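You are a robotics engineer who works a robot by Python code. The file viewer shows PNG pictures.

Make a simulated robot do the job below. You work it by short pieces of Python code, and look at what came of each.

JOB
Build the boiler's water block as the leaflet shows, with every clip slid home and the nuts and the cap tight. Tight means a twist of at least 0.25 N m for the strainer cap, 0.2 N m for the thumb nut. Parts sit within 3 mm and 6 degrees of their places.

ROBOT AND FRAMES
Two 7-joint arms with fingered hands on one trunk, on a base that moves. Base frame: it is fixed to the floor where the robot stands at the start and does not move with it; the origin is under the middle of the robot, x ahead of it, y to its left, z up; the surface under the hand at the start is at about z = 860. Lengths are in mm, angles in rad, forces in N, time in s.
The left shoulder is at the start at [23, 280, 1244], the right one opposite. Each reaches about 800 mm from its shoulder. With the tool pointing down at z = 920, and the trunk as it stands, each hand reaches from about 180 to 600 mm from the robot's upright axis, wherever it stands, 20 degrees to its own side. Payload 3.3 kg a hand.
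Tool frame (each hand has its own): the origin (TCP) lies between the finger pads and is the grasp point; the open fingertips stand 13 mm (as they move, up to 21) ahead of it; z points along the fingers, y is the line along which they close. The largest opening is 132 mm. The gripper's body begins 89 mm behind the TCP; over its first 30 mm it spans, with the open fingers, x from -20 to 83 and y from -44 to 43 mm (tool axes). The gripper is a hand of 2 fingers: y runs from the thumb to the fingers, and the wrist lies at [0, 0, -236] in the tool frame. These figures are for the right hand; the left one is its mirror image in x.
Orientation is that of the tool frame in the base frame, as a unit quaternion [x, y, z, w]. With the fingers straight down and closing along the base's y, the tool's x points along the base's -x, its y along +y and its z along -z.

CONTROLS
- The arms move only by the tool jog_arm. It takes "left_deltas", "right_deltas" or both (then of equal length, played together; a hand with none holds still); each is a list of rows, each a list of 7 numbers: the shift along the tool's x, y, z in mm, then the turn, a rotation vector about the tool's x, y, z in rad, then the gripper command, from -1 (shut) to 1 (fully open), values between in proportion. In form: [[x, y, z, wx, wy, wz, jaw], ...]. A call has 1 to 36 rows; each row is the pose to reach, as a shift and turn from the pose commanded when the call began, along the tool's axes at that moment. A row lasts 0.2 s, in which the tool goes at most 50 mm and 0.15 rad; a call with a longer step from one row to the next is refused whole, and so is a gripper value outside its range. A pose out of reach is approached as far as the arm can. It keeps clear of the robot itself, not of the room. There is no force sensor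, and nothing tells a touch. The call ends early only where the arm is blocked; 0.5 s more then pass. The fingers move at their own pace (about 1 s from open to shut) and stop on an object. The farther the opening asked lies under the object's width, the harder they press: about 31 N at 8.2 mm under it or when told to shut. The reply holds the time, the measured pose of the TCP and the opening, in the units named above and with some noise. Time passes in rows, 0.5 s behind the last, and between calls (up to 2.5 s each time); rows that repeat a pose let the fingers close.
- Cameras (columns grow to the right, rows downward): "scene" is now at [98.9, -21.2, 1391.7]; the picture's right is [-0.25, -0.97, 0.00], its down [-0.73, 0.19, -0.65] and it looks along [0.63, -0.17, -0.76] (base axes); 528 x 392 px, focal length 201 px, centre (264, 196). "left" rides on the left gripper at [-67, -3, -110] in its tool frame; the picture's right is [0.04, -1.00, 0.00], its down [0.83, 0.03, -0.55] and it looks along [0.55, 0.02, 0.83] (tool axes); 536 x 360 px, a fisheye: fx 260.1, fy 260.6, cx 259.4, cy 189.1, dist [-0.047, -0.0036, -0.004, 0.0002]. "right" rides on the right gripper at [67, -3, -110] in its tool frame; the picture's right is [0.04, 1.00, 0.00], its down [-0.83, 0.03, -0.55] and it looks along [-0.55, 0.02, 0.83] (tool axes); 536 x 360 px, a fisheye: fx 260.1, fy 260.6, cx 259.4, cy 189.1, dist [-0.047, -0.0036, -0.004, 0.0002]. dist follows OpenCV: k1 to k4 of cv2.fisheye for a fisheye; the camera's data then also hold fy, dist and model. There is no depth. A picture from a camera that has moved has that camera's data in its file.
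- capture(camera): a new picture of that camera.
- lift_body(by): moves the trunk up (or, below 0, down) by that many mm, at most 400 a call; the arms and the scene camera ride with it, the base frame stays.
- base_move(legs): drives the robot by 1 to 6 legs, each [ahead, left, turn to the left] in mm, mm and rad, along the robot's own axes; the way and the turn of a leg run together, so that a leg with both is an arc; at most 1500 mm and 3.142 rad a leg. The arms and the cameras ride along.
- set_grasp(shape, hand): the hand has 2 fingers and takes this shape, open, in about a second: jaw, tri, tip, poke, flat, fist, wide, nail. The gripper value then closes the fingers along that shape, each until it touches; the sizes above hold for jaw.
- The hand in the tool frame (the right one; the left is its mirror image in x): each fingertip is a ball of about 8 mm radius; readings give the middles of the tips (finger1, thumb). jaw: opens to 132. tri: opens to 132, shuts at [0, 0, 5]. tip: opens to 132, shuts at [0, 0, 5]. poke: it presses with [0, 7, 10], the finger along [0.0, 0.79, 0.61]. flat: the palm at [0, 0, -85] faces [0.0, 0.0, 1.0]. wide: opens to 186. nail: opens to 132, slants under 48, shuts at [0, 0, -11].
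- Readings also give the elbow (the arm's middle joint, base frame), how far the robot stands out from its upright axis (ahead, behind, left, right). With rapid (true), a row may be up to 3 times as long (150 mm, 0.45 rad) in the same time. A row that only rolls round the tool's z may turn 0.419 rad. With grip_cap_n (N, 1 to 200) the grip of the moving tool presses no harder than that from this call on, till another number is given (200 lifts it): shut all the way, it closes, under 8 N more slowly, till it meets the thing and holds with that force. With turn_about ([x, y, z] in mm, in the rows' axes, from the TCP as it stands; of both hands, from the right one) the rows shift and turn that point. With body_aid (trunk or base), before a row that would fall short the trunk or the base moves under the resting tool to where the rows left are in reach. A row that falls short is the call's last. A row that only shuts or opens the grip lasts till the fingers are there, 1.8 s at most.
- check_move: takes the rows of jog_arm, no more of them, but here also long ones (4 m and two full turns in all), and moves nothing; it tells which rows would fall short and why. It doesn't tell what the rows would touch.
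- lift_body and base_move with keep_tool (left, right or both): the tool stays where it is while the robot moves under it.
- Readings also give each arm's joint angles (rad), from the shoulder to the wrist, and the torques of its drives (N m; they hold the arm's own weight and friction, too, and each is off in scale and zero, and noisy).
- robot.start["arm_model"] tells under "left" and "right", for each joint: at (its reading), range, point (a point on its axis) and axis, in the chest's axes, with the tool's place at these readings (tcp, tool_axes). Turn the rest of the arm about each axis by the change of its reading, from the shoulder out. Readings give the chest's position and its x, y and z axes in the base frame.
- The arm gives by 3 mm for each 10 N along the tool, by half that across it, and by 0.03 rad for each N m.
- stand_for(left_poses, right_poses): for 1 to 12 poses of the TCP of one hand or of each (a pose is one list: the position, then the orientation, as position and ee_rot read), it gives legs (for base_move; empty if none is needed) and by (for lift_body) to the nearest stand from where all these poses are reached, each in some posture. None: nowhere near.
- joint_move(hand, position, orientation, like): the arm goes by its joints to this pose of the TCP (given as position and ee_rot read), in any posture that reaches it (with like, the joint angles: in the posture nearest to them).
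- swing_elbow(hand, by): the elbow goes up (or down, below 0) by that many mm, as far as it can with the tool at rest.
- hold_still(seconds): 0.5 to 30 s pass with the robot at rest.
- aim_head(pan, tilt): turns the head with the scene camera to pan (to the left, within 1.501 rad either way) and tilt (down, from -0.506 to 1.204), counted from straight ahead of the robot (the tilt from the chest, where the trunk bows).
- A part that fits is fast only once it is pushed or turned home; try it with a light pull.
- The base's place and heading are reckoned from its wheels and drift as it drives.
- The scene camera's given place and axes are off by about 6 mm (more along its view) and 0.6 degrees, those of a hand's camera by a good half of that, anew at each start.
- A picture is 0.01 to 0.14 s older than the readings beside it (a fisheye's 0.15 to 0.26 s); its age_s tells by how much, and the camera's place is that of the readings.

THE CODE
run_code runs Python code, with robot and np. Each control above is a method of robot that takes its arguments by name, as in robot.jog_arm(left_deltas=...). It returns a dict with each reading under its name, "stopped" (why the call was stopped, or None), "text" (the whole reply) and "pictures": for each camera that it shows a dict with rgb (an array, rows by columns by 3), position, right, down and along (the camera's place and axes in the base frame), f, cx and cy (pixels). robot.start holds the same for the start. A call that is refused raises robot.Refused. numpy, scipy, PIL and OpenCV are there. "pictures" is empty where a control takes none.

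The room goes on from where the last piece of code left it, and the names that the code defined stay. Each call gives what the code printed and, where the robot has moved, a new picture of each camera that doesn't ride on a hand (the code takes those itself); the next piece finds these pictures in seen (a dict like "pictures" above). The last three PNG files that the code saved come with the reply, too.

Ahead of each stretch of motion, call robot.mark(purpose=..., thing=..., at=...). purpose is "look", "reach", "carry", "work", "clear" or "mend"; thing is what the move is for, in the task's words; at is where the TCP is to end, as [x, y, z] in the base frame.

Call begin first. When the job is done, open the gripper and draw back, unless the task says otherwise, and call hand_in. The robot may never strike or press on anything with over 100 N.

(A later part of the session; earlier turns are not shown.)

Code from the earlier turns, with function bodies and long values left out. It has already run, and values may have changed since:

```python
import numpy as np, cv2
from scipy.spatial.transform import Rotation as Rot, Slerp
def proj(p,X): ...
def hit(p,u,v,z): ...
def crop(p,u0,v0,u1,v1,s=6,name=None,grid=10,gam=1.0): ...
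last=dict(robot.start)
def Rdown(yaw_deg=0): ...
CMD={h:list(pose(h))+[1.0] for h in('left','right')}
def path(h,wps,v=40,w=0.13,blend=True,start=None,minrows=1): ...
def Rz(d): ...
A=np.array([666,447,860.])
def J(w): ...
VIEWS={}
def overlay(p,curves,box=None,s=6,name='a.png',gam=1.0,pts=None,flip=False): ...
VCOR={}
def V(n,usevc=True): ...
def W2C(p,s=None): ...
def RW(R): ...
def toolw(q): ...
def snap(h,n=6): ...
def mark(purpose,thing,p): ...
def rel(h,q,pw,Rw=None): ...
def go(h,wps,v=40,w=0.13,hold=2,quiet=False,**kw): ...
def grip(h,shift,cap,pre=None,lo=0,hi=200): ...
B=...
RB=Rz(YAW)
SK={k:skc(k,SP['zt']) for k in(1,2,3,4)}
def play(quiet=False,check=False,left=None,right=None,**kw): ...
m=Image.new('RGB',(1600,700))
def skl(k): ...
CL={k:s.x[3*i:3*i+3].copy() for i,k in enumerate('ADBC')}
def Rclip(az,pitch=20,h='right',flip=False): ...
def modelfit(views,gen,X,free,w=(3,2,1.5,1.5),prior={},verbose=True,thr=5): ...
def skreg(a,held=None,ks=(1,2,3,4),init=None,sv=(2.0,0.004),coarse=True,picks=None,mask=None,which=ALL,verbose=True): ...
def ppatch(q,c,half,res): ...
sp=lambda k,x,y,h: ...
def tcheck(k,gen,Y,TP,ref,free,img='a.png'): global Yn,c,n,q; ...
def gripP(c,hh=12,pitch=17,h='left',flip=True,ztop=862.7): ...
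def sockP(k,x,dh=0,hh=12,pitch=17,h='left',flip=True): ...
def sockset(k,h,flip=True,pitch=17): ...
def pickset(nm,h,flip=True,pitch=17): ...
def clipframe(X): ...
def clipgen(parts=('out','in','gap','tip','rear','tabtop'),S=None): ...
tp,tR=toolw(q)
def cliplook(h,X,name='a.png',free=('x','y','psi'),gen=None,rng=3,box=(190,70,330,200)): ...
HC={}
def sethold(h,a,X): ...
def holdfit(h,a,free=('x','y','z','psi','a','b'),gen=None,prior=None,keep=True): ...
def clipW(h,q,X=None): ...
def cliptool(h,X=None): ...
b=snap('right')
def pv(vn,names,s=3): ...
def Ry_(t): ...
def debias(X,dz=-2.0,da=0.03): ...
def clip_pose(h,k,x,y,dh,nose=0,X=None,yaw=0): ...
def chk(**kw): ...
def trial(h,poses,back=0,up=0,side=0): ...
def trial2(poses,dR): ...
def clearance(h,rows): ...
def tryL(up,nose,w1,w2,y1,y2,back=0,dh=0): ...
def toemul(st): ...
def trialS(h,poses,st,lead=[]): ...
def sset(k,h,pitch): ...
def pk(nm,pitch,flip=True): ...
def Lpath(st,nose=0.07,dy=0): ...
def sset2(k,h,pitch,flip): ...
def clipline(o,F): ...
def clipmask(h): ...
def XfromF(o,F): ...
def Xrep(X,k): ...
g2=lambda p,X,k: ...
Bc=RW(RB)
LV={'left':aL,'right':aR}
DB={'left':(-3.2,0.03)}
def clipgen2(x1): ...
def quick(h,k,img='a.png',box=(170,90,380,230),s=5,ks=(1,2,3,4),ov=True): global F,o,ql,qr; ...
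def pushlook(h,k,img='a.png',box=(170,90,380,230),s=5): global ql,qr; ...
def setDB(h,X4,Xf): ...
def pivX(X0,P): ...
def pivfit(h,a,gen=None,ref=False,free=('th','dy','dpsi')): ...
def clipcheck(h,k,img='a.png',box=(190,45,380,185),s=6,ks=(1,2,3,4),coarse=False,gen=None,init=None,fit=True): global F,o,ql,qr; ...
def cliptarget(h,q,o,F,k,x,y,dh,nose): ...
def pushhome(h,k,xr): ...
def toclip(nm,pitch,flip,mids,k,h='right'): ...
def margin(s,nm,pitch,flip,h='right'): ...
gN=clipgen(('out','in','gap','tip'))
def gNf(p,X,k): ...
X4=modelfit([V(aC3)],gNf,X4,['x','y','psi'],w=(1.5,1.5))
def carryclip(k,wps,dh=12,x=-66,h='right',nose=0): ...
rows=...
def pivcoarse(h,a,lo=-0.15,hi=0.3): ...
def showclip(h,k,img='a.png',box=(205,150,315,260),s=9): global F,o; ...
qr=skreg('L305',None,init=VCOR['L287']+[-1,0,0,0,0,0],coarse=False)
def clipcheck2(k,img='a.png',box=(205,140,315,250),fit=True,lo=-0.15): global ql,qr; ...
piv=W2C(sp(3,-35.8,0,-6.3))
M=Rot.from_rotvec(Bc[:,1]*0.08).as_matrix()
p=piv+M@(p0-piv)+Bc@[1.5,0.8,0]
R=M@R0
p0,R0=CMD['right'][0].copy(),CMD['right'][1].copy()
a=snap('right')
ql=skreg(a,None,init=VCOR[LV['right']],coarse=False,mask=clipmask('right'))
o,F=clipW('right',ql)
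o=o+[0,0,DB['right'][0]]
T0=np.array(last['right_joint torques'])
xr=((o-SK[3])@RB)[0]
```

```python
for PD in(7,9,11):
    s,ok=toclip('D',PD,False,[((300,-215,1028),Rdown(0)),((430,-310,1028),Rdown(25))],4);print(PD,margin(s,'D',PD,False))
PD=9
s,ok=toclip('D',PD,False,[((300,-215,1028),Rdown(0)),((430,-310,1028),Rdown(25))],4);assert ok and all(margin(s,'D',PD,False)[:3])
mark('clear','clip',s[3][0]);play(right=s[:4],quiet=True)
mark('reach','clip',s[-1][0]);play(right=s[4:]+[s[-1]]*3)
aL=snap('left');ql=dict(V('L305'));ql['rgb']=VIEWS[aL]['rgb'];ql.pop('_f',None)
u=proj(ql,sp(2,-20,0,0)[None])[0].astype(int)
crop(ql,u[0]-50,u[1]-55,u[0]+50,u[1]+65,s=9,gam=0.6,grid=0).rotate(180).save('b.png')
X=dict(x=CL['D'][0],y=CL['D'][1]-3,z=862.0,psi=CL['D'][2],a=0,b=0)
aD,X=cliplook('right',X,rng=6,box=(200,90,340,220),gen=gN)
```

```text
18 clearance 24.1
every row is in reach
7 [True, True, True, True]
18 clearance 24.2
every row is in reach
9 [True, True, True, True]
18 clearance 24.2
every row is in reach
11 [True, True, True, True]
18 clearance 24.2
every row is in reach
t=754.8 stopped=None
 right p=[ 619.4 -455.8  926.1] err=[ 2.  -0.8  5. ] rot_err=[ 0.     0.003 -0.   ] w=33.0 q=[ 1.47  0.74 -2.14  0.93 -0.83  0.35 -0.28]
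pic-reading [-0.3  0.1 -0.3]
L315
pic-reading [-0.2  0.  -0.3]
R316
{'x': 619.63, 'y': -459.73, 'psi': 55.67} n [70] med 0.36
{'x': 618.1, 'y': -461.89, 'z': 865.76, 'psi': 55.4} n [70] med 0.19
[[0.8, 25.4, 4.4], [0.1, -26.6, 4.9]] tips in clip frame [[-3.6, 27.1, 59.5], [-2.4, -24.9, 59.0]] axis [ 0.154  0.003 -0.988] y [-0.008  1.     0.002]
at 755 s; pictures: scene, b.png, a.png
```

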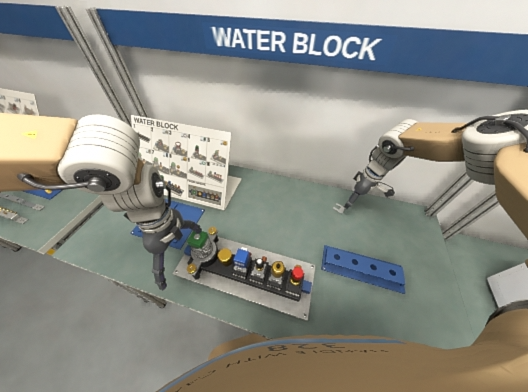

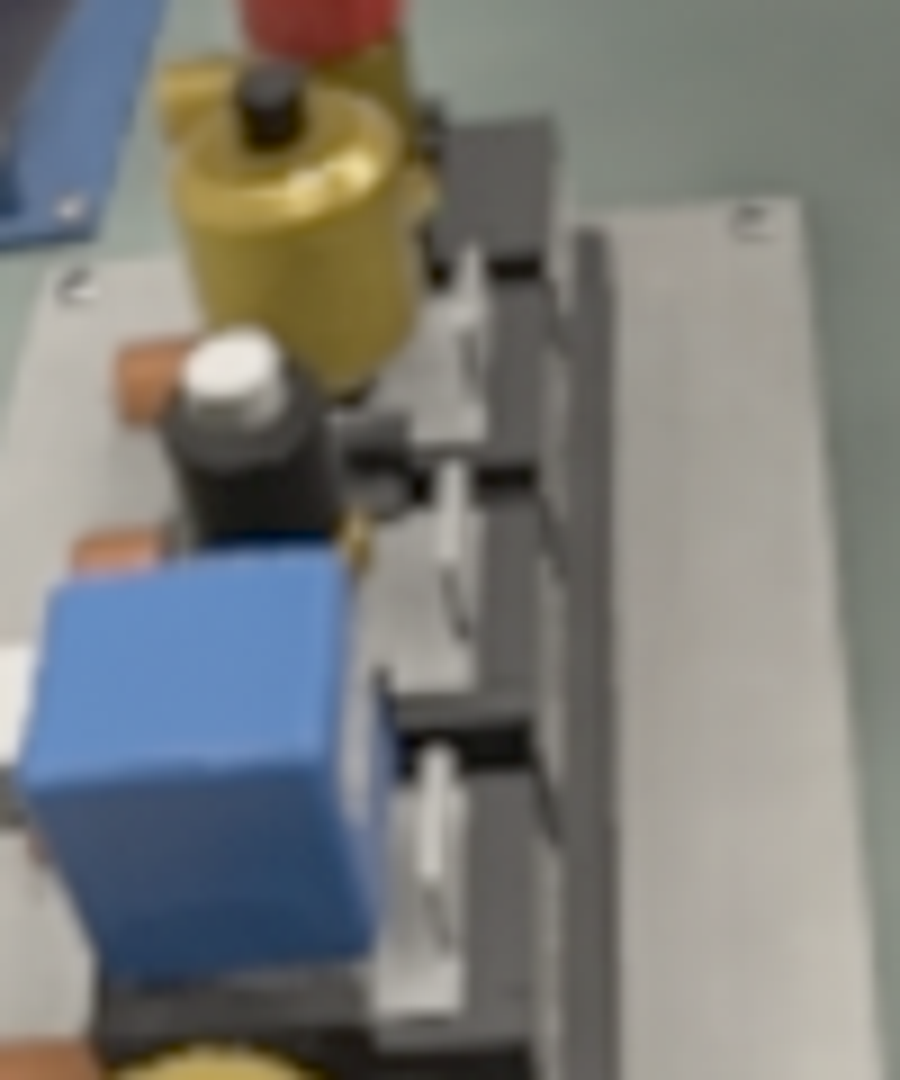

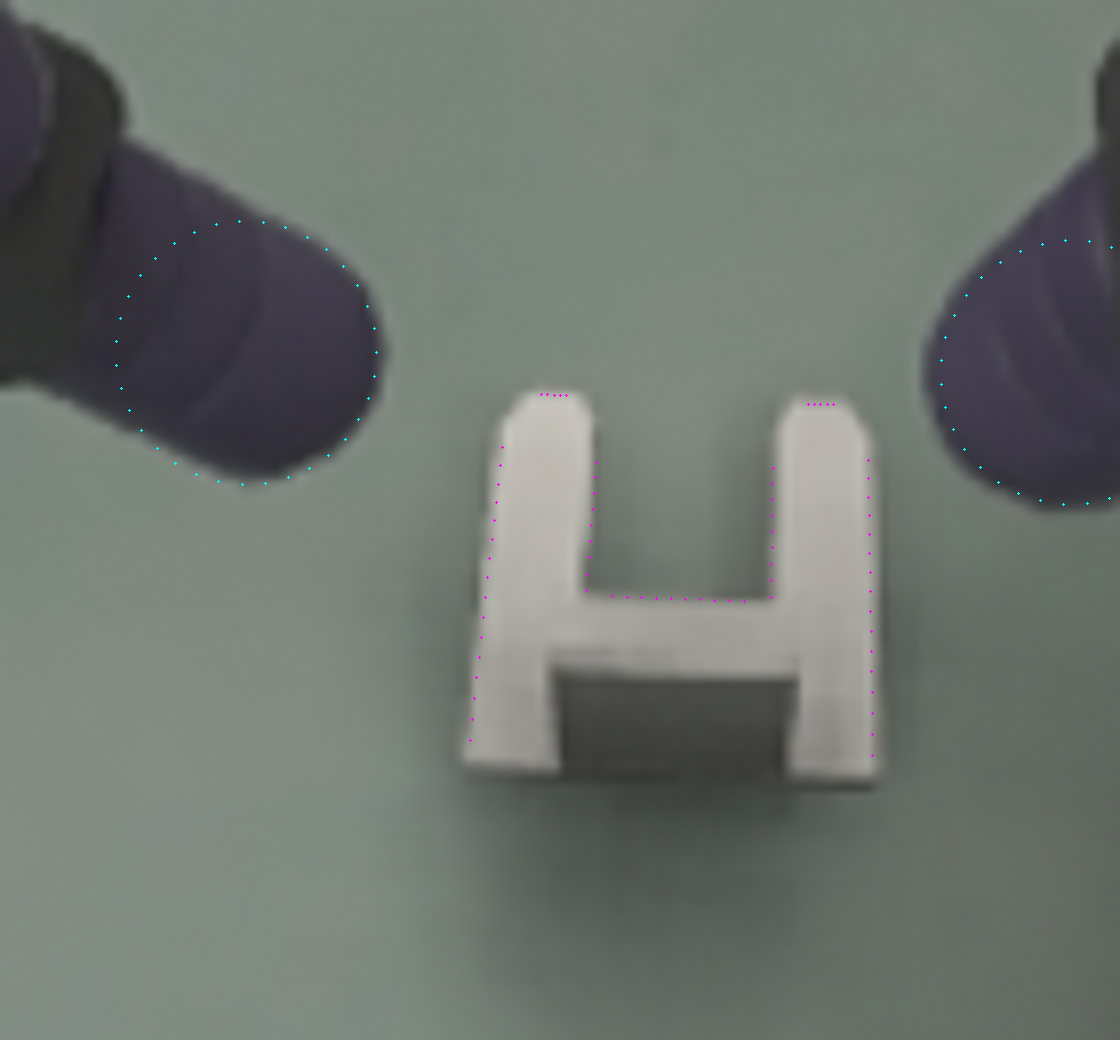

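```python
print(last['text'][-1800:]); print(CMD['right'][0]); a=snap('right');print(toolw(V(a))[0])
```

```text
t: 754.8
left_position: [302.4, 40.8, 1049.6]
left_ee_rot: [-0.619, 0.786, 0.001, 0.0]
left_width: 131.5
left_shape: jaw
left_fingertips: [[-0.3, 73.4, 4.9], [0.2, -74.5, 4.5]]
left_joint angles: [1.815, 0.166, -1.923, 1.806, -1.213, 0.157, -0.538]
left_joint torques: [13.2, 0.44, 5.99, 0.34, -0.06, -0.08, 0.07]
left_elbow: [196.0, 204.2, 1423.2]
right_position: [619.4, -455.8, 926.1]
right_ee_rot: [-0.472, 0.878, 0.038, 0.068]
right_width: 33.0
right_shape: jaw
right_fingertips: [[0.8, 25.4, 4.4], [0.1, -26.6, 4.9]]
right_joint angles: [1.473, 0.742, -2.143, 0.932, -0.834, 0.346, -0.279]
right_joint torques: [13.43, 2.03, 3.88, -0.78, 0.19, -0.14, 0.03]
right_elbow: [405.3, -529.1, 1323.7]
right joints allow a turn about the tool's z of: [4.014, -2.967]
trunk travel left (down, up): [-642.0, 119.0]
robot x, y, heading: [11.1, -185.5, 0.356]
stands out: [517.0, 307.0, 359.0, 539.0]
chest position: [18.1, -187.6, 1360.4]
chest axes: [[0.937, 0.3492, -0.0064], [-0.3492, 0.9371, 0.0015], [0.0065, 0.0008, 1.0]]
head pan, tilt: [-0.255, 0.855]
[ 617.448 -454.966  921.128]
pic-reading [-0.2  0.  -0.3]
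R317
[ 616.412 -461.495  925.936]
at 755 s; pictures: none, as the robot has not moved
```

```python
q=V(aD)
pD,RD=gripP((X['x'],X['y'],X['psi']),hh=12.3,pitch=PD,h='right',flip=False,ztop=862.0)
p,R=rel('right',q,pD-RD[:,2]*10,RD);p[2]+=3;print(p-CMD['right'][0])
s=path('right',[(p,R,J(32))],v=12);s+=[s[-1]]*3
mark('reach','clip',p+R[:,2]*10);play(right=s)
aD2,X=cliplook('right',X,rng=5,box=(200,100,340,225),gen=gN);print(last['chest position'])
```

```text
[  2.529   0.776 -34.315]
t=756.5 stopped=None
 right p=[ 621.1 -453.8  889.5] err=[1.1 0.4 2.7] rot_err=[ 0.002 -0.002  0.009] w=31.6 q=[ 1.36  0.67 -2.14  0.78 -0.75  0.39 -0.29]
pic-reading [0.3 0.1 0.2]
R318
{'x': 619.55, 'y': -459.06, 'psi': 55.9} n [70] med 0.3
{'x': 618.29, 'y': -461.57, 'z': 865.12, 'psi': 55.77} n [70] med 0.18
[[-0.4, 24.2, 4.8], [-0.1, -25.0, 4.2]] tips in clip frame [[0.1, 24.9, 22.9], [-0.1, -24.3, 23.5]] axis [ 0.16  -0.002 -0.987] y [-0.004  1.    -0.003]
[18.1, -187.6, 1360.4]
at 757 s; pictures: scene, a.png
```

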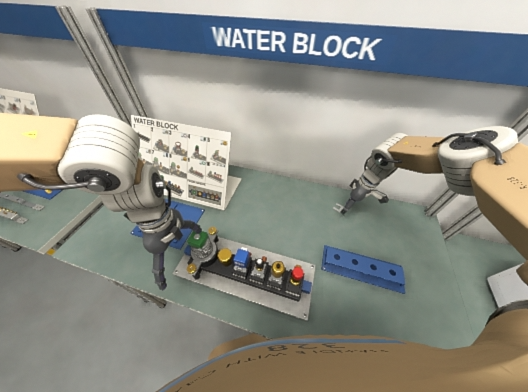

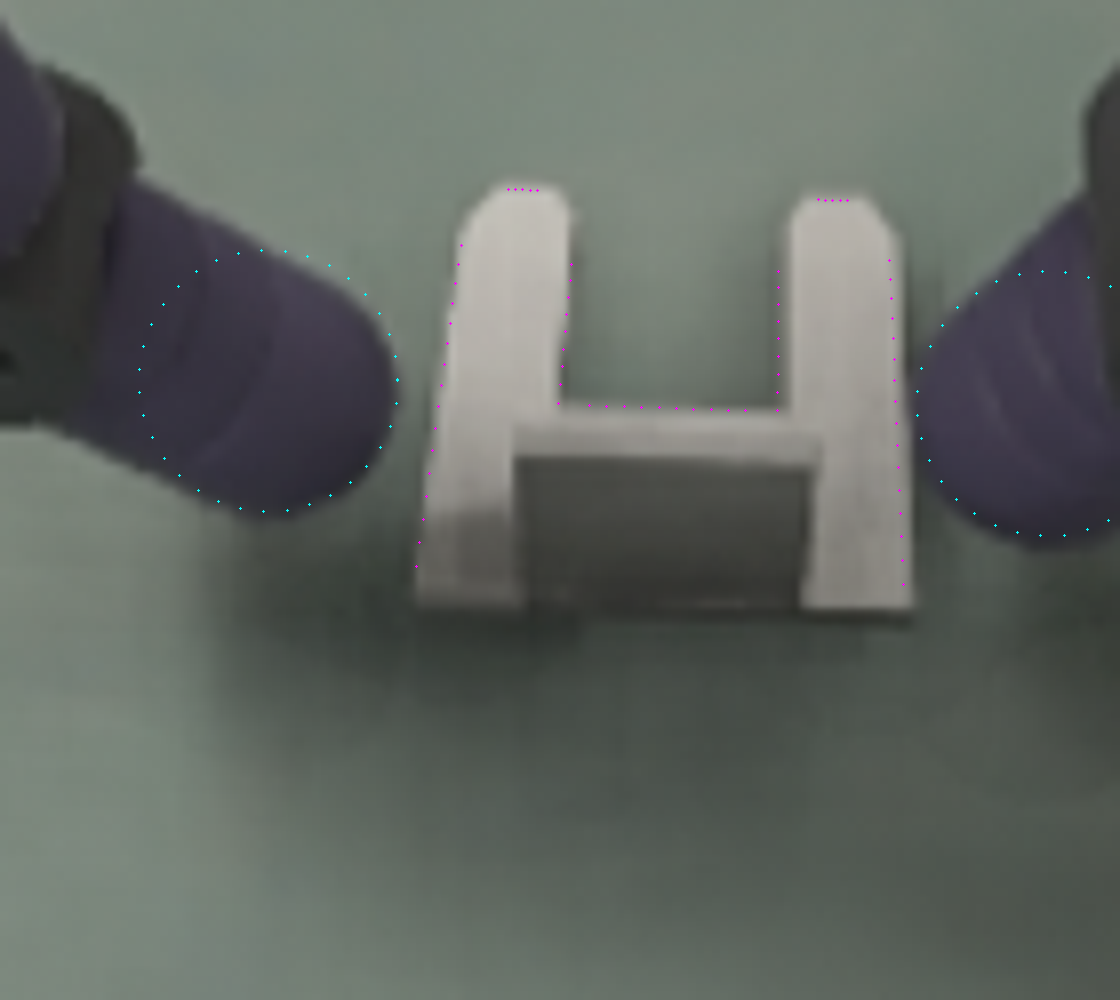

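```python
d=RW(Rz(X['psi']))@np.array([1.3,-0.5,-10.8]);p=CMD['right'][0]+d
go('right',[(p,None,J(32))],v=6,hold=3)
aD3,X=cliplook('right',X,rng=3,box=(200,100,340,225),gen=gN)
```

```text
t=758.0 stopped=None
 right p=[ 622.8 -452.2  878.4] err=[1.7 1.2 2.4] rot_err=[ 0.002 -0.002  0.009] w=31.4 q=[ 1.32  0.63 -2.16  0.7  -0.73  0.43 -0.29]
pic-reading [-0.2 -1.7 -1. ]
R319
{'x': 619.03, 'y': -459.17, 'psi': 55.86} n [70] med 0.46
{'x': 618.14, 'y': -460.98, 'z': 864.01, 'psi': 56.27} n [70] med 0.29
[[-0.4, 24.2, 4.8], [-0.1, -25.0, 4.2]] tips in clip frame [[1.8, 23.8, 11.2], [1.7, -25.4, 11.8]] axis [ 0.16  -0.001 -0.987] y [-0.005  1.    -0.002]
at 758 s; pictures: scene, a.png
```

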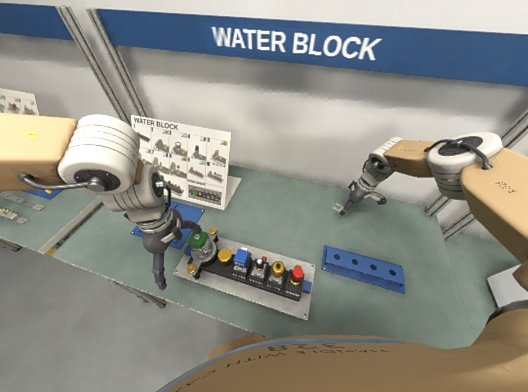

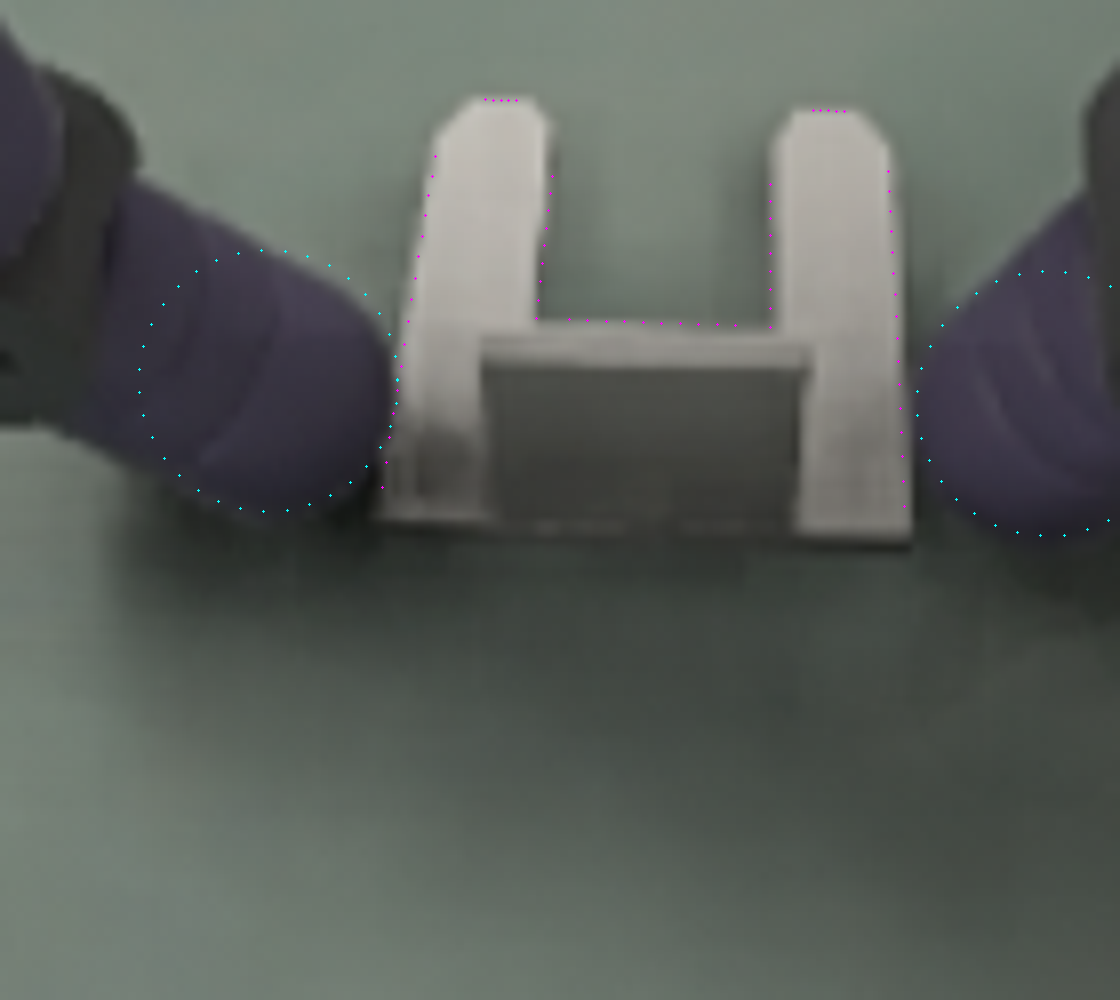

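```python
p1=grip('right',[0,0,0],16,lo=14,hi=19)
X['z']=861.3
aD4,X4=cliplook('right',X,name='b.png',rng=3,box=(200,100,340,225),gen=gNf)
X4=modelfit([V(aD4)],gNf,X4,['x','y','psi'],w=(1.5,1.5));assert abs(X4['psi']-X['psi'])<4
sethold('right',aD4,X4);HC['right']['gen']=gNf;pivfit('right',aD4,ref=True);DB['right']=(0,0)
rows,ok=carryclip(4,[((530,-395,995),Rclip(42,8,'right')),((360,-280,1026),Rclip(10,6,'right')),((275,-242,1022),None),((246,-236,1000),None)],nose=0.06);assert ok
mark('carry','clip',rows[-1][0])
play(right=rows+[rows[-1]]*3)
a=snap('right');pivcoarse('right',a,lo=-0.02);pivfit('right',a)
ql=skreg(a,None,init=VCOR['R304'],coarse=True,mask=clipmask('right'));LV['right']=a
b=snap('left');qr=dict(V('L305'));qr['rgb']=VIEWS[b]['rgb'];qr.pop('_f',None)
showclip('right',4,box=(205,140,340,250),s=8);print(last['chest position'])
```

```text
t=759.7 stopped=None
 right p=[ 622.8 -452.2  878.4] err=[1.7 1.2 2.4] rot_err=[ 0.002 -0.002  0.009] w=2.3 q=[ 1.32  0.63 -2.16  0.7  -0.73  0.43 -0.29]
[[-0.2, 8.8, 5.2], [-0.1, -9.5, 5.2]]
Traceback (most recent call last):
  File "code338", line 1, in <module>
    p1=grip('right',[0,0,0],16,lo=14,hi=19)
  File "code85", line 5, in grip
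    print(last[h+'_fingertips']);assert lo<last[h+'_width']<hi
                                        ^^^^^^^^^^^^^^^^^^^^^^
AssertionError
at 760 s; pictures: scene
```

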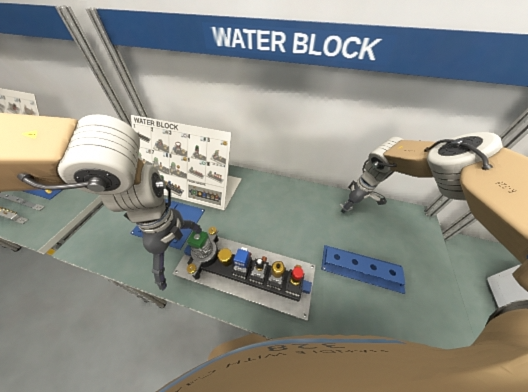

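```python
a=snap('right');b=snap('scene')
crop(VIEWS[a],170,70,370,260,s=6,gam=0.7,grid=0).rotate(180).save('a.png')
crop(VIEWS[b],315,175,385,230,s=14,grid=0).save('b.png')
```

```text
pic-reading [-0.2 -1.7 -1. ]
R320
S321
at 760 s; pictures: a.png, b.png
```

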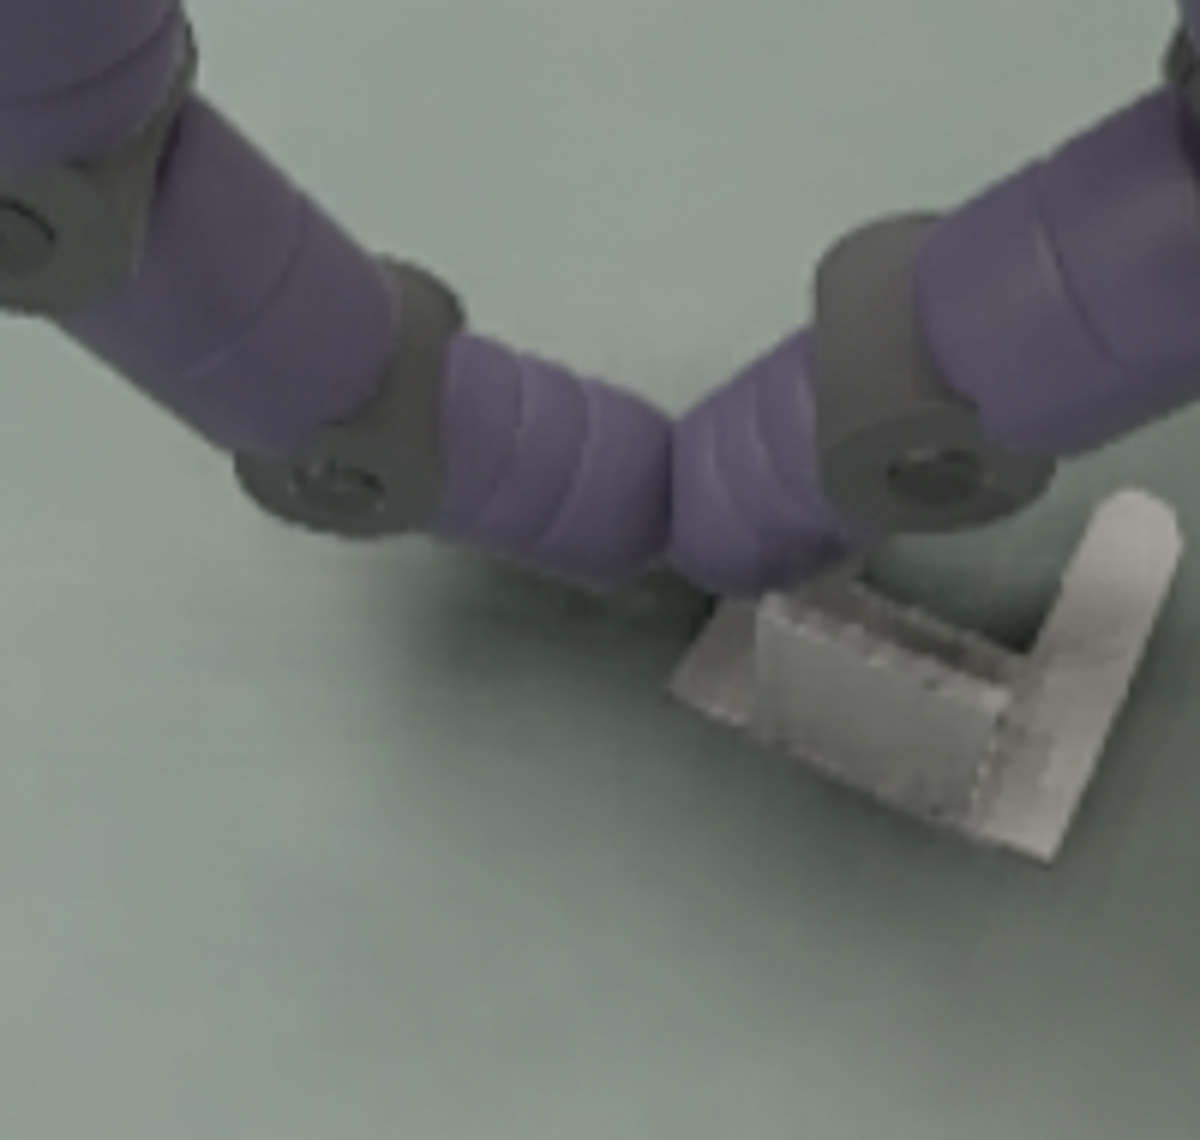

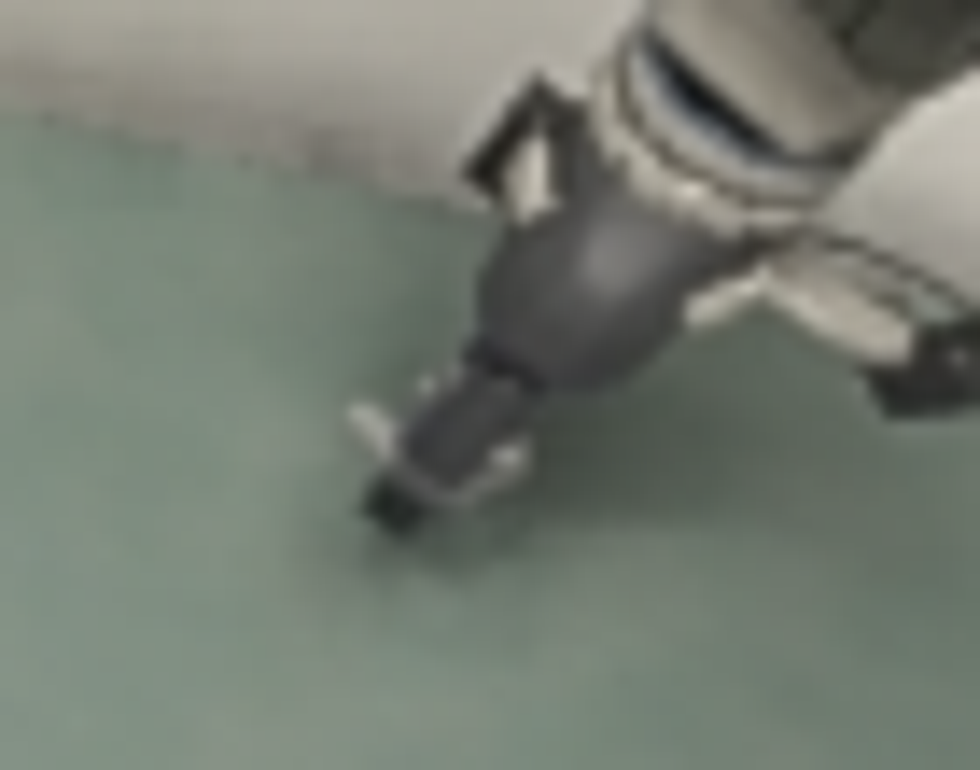

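```python
q=V('R320')
def Z6(X_,Y_): return (369.5-X_/6,259.5-Y_/6)
A=hit(q,Z6(668,688),862.0) if True else None
B=hit(q,Z6(1050,855),862.0);print(A,B,np.linalg.norm(A-B))
d=(A-B)[:2];psi=np.degrees(np.arctan2(d[1],d[0]))-90;m=(A+B)/2
X=dict(x=m[0],y=m[1],z=862.0,psi=psi,a=0,b=0);print(X)
def gvis(p,X,k):
    P,T=clipgen(('out','in','gap','tip','rear'))(p,X,k);o,F=clipframe(X);l=(P-o)@F;m=((l[:,1]<9)|(l[:,0]<10))&(l[:,0]>0.5)
    return P[m],T[m]
X=modelfit([q],gvis,X,['x','y','psi'],w=(3,2,1.5));X2=modelfit([q],gvis,X,['x','y','z','psi'],w=(1.5,1.5))
o,F=clipframe(X);overlay(q,[proj(q,clipline(o,F))],box=(165,100,285,200),s=9,name='a.png',flip=True,gam=0.8)
tp,tR=toolw(q);print(((tp+np.array(last['right_fingertips'])@tR.T-o)@F).round(1))
```

```text
Traceback (most recent call last):
  File "code340", line 3, in <module>
    A=hit(q,Z6(668,688),862.0) if True else None
      ~~~^^^^^^^^^^^^^^^^^^^^^
TypeError: hit() missing 1 required positional argument: 'z'
at 760 s; pictures: none, as the robot has not moved
```

```python
A=hit(q,*Z6(668,688),862.0);B=hit(q,*Z6(1050,855),862.0);print(A,B,np.linalg.norm(A-B))
d=(A-B)[:2];psi=np.degrees(np.arctan2(d[1],d[0]))-90;m=(A+B)/2
X=dict(x=m[0],y=m[1],z=862.0,psi=psi,a=0,b=0);print(X)
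def gvis(p,X,k):
    P,T=clipgen(('out','in','gap','tip','rear'))(p,X,k);o,F=clipframe(X);l=(P-o)@F;m=((l[:,1]<8)|(l[:,0]<10))&(l[:,0]>0.5)
    return P[m],T[m]
X=modelfit([q],gvis,X,['x','y','psi'],w=(3,2,1.5));X2=modelfit([q],gvis,X,['x','y','z','psi'],w=(1.5,1.5))
o,F=clipframe(X);overlay(q,[proj(q,clipline(o,F))],box=(165,100,285,200),s=9,name='a.png',flip=True,gam=0.8)
tp,tR=toolw(q);print(((tp+np.array(last['right_fingertips'])@tR.T-o)@F).round(1))
```

```text
[ 614.913 -467.044  862.   ] [ 632.314 -497.511  862.   ] 35.086819406082
{'x': np.float64(623.6135935051983), 'y': np.float64(-482.2775329792025), 'z': 862.0, 'psi': np.float64(29.732971682709547), 'a': 0, 'b': 0}
{'x': 623.49, 'y': -482.71, 'psi': 29.47} n [44] med 0.16
{'x': 622.28, 'y': -483.41, 'z': 863.82, 'psi': 29.35} n [44] med 0.12
[[ 5.5 31.  10.8]
 [13.7 14.6 10.8]]
at 760 s; pictures: a.png
```

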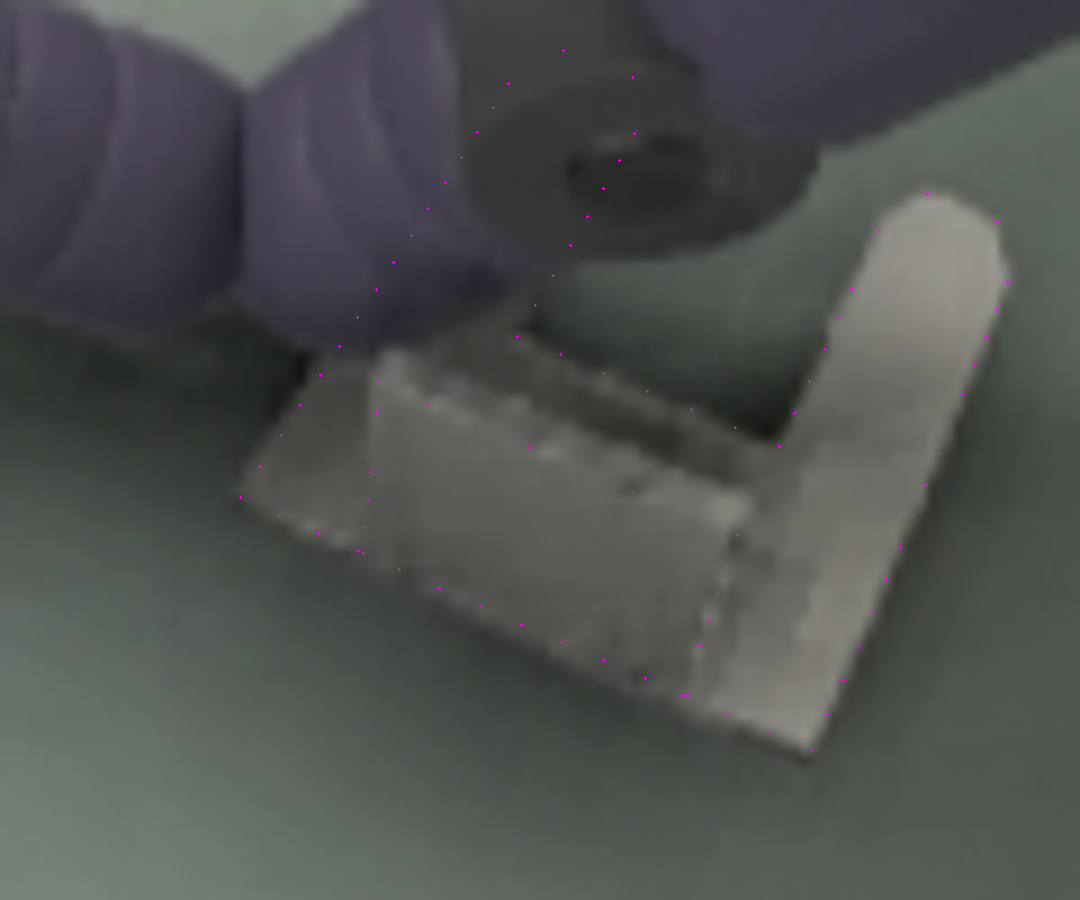

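```python
pD,RD=gripP((X['x'],X['y'],X['psi']),hh=14.0,pitch=10,h='right',flip=False,ztop=862.0);pD=pD-Rz(X['psi'])@[0.9,0,0]
p,R=rel('right',q,pD,RD);p0,R0=CMD['right'][0].copy(),CMD['right'][1]
s=path('right',[(p0+[0,0,20],R0,J(6)),(p+[0,0,22],R,J(33)),(p+[0,0,1],R,J(32))],v=12,w=0.1);s+=[s[-1]]*3
print(len(s));play(right=s,check=True)
mark('mend','clip',p);play(right=s)
aD3,X=cliplook('right',X,rng=4,box=(200,100,340,225),gen=gN)
```

```text
14
every row is in reach
right fingertips at the last pose, as now bent (base frame): [[622.0, -469.0, 877.0], [631.0, -484.0, 877.0]]
t=762.8 stopped=None
 right p=[ 625.3 -476.6  882.2] err=[0.9 1.  2.6] rot_err=[-0.004 -0.     0.002] w=32.7 q=[ 1.29  0.73 -1.97  0.8  -0.8   0.22  0.06]
pic-reading [ 0.2 -0.9  0.4]
R322
{'x': 624.03, 'y': -482.41, 'psi': 30.31} n [70] med 0.52
{'x': 621.36, 'y': -483.4, 'z': 865.04, 'psi': 29.57} n [70] med 0.22
[[0.2, 23.9, 5.0], [-0.2, -24.6, 4.9]] tips in clip frame [[-0.5, 24.4, 15.4], [-1.1, -24.1, 15.7]] axis [ 0.171 -0.007 -0.985] y [ 0.021  1.    -0.003]
at 763 s; pictures: scene, a.png
```

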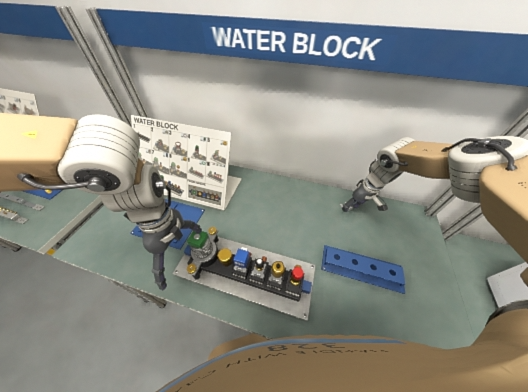

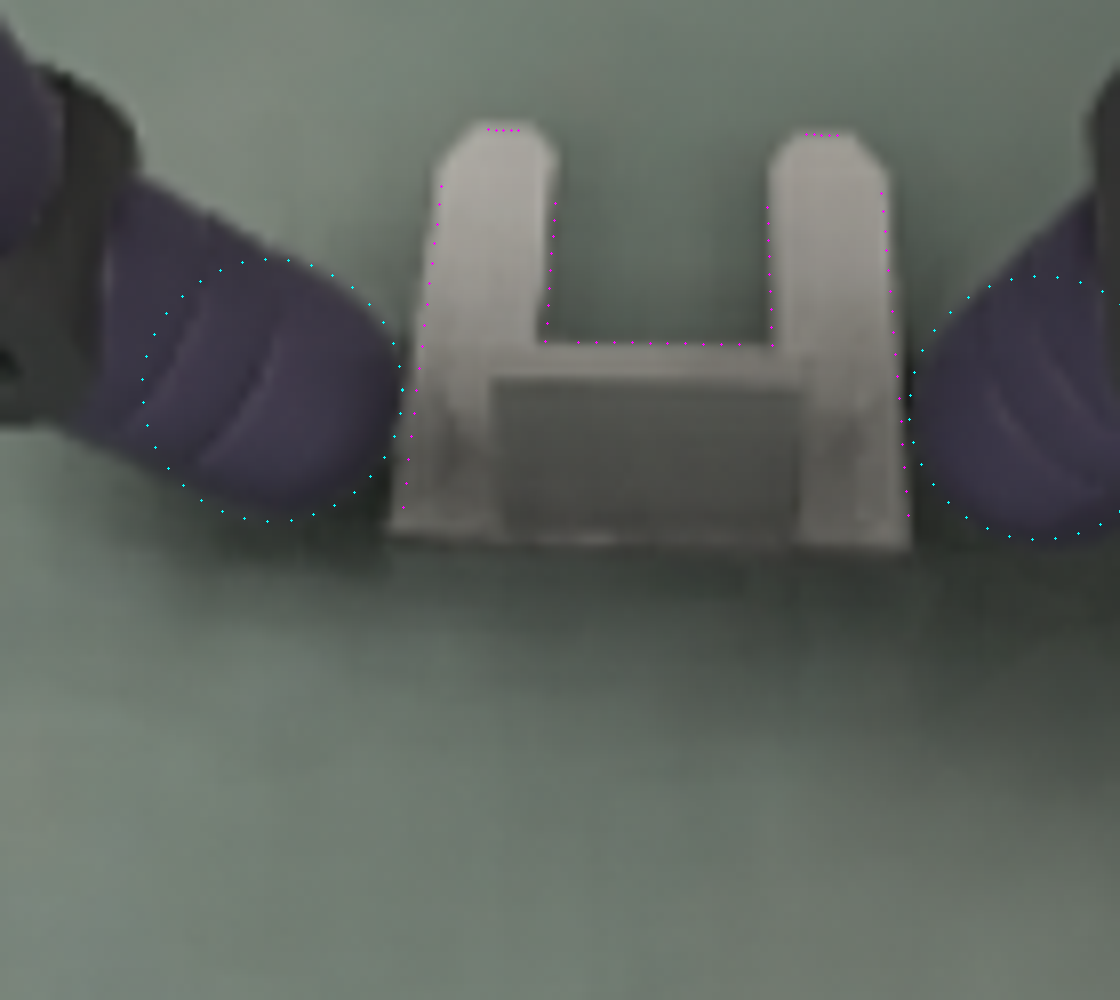

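```python
d=RW(Rz(X['psi']))@np.array([0.3,0,-1.2]);p1=grip('right',CMD['right'][1].T@d,6,lo=0,hi=40)
X['z']=862.3
aD4,X4=cliplook('right',X,name='a.png',rng=3,box=(200,100,340,225),gen=gNf)
```

```text
t=764.3 stopped=None
 right p=[ 626.5 -476.6  880.4] err=[1.8 0.9 2. ] rot_err=[-0.004 -0.     0.002] w=16.8 q=[ 1.28  0.72 -1.97  0.79 -0.8   0.22  0.06]
[[-0.2, 17.1, 5.2], [-0.6, -15.1, 3.5]]
pic-reading [-0.4  0.1  1.1]
R323
{'x': 623.58, 'y': -481.5, 'psi': 28.78} n [34] med 0.18
{'x': 620.33, 'y': -483.2, 'z': 865.64, 'psi': 28.89} n [34] med 0.1
[[-0.2, 17.1, 5.2], [-0.6, -15.1, 3.5]] tips in clip frame [[0.3, 16.5, 13.5], [0.6, -15.7, 15.4]] axis [ 0.171 -0.003 -0.985] y [-0.006  1.    -0.004]
at 764 s; pictures: scene, a.png
```

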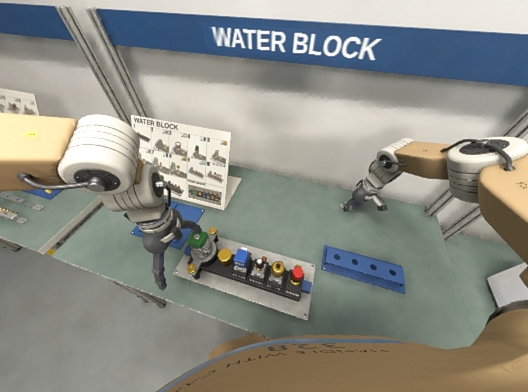

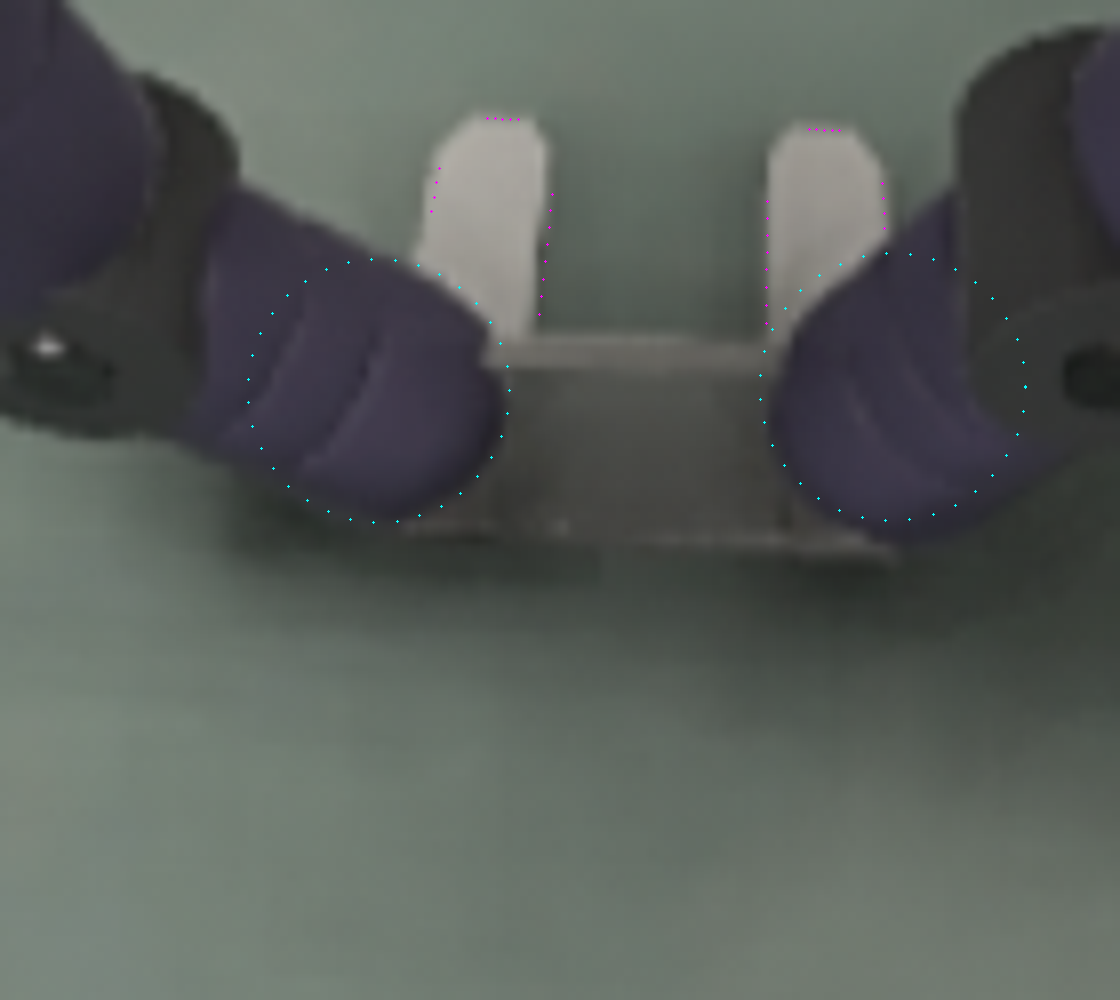

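```python
play(right=[CMD['right']]*2,grip_cap_n=13);assert 14<last['right_width']<19
aD4,X4=cliplook('right',X4,name='b.png',rng=2,box=(200,100,340,225),gen=gNf);assert abs(X4['psi']-29)<4
sethold('right',aD4,X4);HC['right']['gen']=gNf;pivfit('right',aD4,ref=True);DB['right']=(0,0)
rows,ok=carryclip(4,[((530,-410,995),Rclip(22,8,'right')),((360,-285,1026),Rclip(2,6,'right')),((275,-242,1022),None),((246,-236,1000),None)],nose=0.06);assert ok
mark('carry','clip',rows[-1][0])
play(right=rows+[rows[-1]]*3)
a=snap('right');pivcoarse('right',a,lo=-0.02);pivfit('right',a)
ql=skreg(a,None,init=VCOR['R304'],coarse=True,mask=clipmask('right'));LV['right']=a
b=snap('left');qr=dict(V('L305'));qr['rgb']=VIEWS[b]['rgb'];qr.pop('_f',None)
showclip('right',4,box=(205,140,340,250),s=8);print(last['chest position'])
```

```text
t=764.8 stopped=None
 right p=[ 626.4 -476.6  880.4] err=[1.7 0.9 2. ] rot_err=[-0.004 -0.     0.002] w=16.7 q=[ 1.28  0.72 -1.97  0.79 -0.8   0.22  0.06]
pic-reading [-0.3  0.1  1.1]
R324
{'x': 624.46, 'y': -481.75, 'psi': 30.09} n [34] med 0.32
{'x': 620.66, 'y': -483.56, 'z': 866.11, 'psi': 29.75} n [34] med 0.1
[[-0.3, 15.5, 5.0], [-0.6, -15.1, 3.5]] tips in clip frame [[0.0, 15.6, 13.7], [-0.5, -15.0, 15.4]] axis [ 0.171 -0.007 -0.985] y [ 0.017  1.    -0.004]
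in hand {'th': 0.0, 'dy': 0.0, 'dpsi': 0.0, 'dx': 0.0}
23 clearance 24.2
every row is in reach
t=771.0 stopped=None
 right p=[ 249.1 -235.6  951.4] err=[-0.7 -1.8  1.2] rot_err=[-0.004 -0.003  0.007] w=16.5 q=[ 1.59 -0.12 -2.16  2.24 -1.2  -0.36  2.88]
pic-reading [0.3 0.3 0.5]
R325
in hand {'th': 0.124, 'dy': -0.231, 'dpsi': 0.818, 'dx': 0.0}
R325 [-0.2  3.3 -1.2] [1.3 0.9 0.8] n 58 med 0.24 
pic-reading [ 0.7  0.5 -0.6]
L326
rear [-68.7   1.3  12.5] tip [-28.5   2.1   5.1] yaw 1.2 nose 0.181 roll -0.001
[16.1, -184.0, 1361.1]
at 771 s; pictures: scene, b.png, a.png
```

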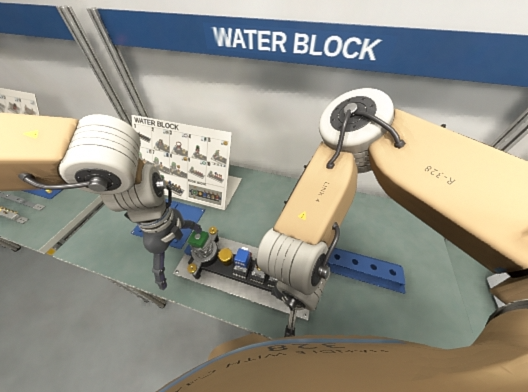

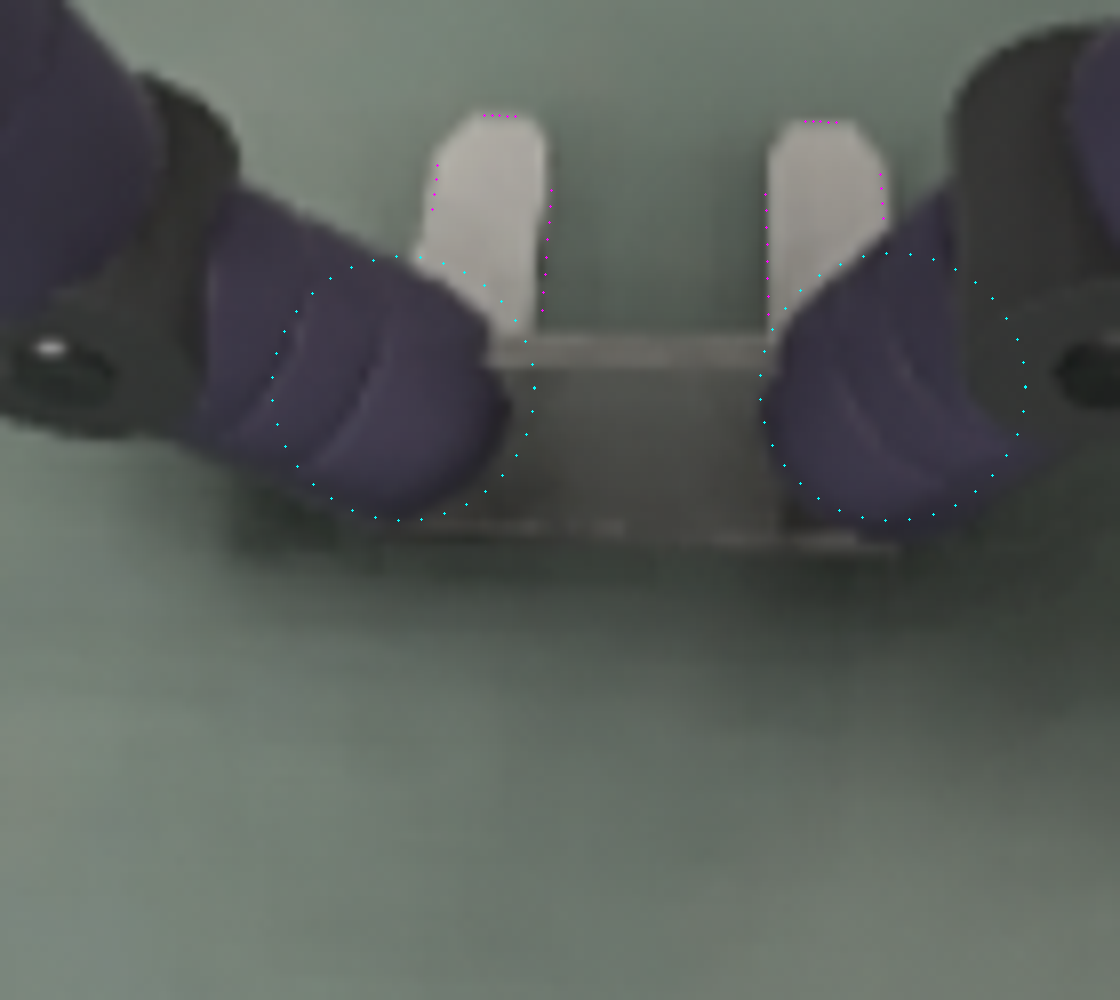

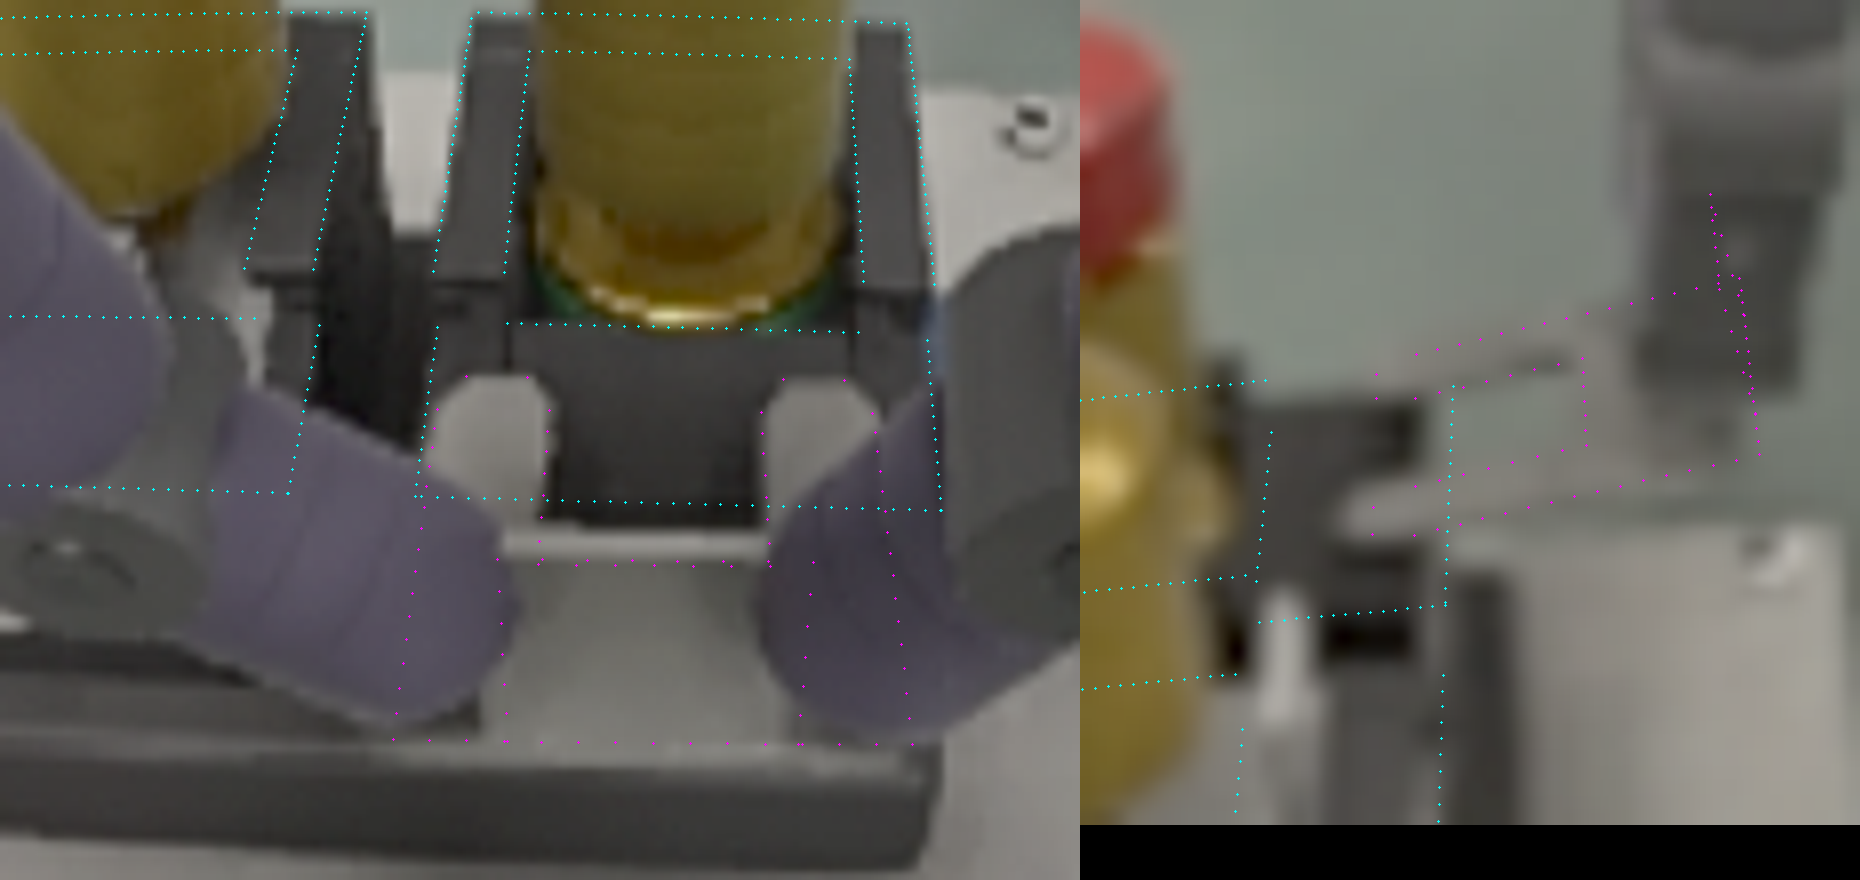

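```python
p=CMD['right'][0]+Bc@[2.5,-2.0,-8.7];R=CMD['right'][1]
go('right',[(p+[0,0,5],R,-1),(p,R,-1)],v=4,hold=3)
clipcheck2(4,box=(205,140,315,250))
```

```text
t=772.7 stopped=None
 right p=[ 252.3 -237.9  942.3] err=[ 0.4 -1.6  0.8] rot_err=[-0.004 -0.003  0.007] w=16.5 q=[ 1.57 -0.11 -2.18  2.21 -1.19 -0.38  2.85]
pic-reading [ 0.6  1.9 -0.1]
R327
in hand {'th': 0.016, 'dy': 0.909, 'dpsi': -1.017, 'dx': 0.0}
R327 [-0.6  2.7 -0.5] [0.3 0.8 0.5] n 63 med 0.22 
pic-reading [ 0.8  0.6 -0.6]
L328
rear [-64.1   0.9   3.5] tip [-23.3   0.4   0.5] yaw -0.6 nose 0.073 roll -0.004
at 773 s; pictures: scene, a.png
```

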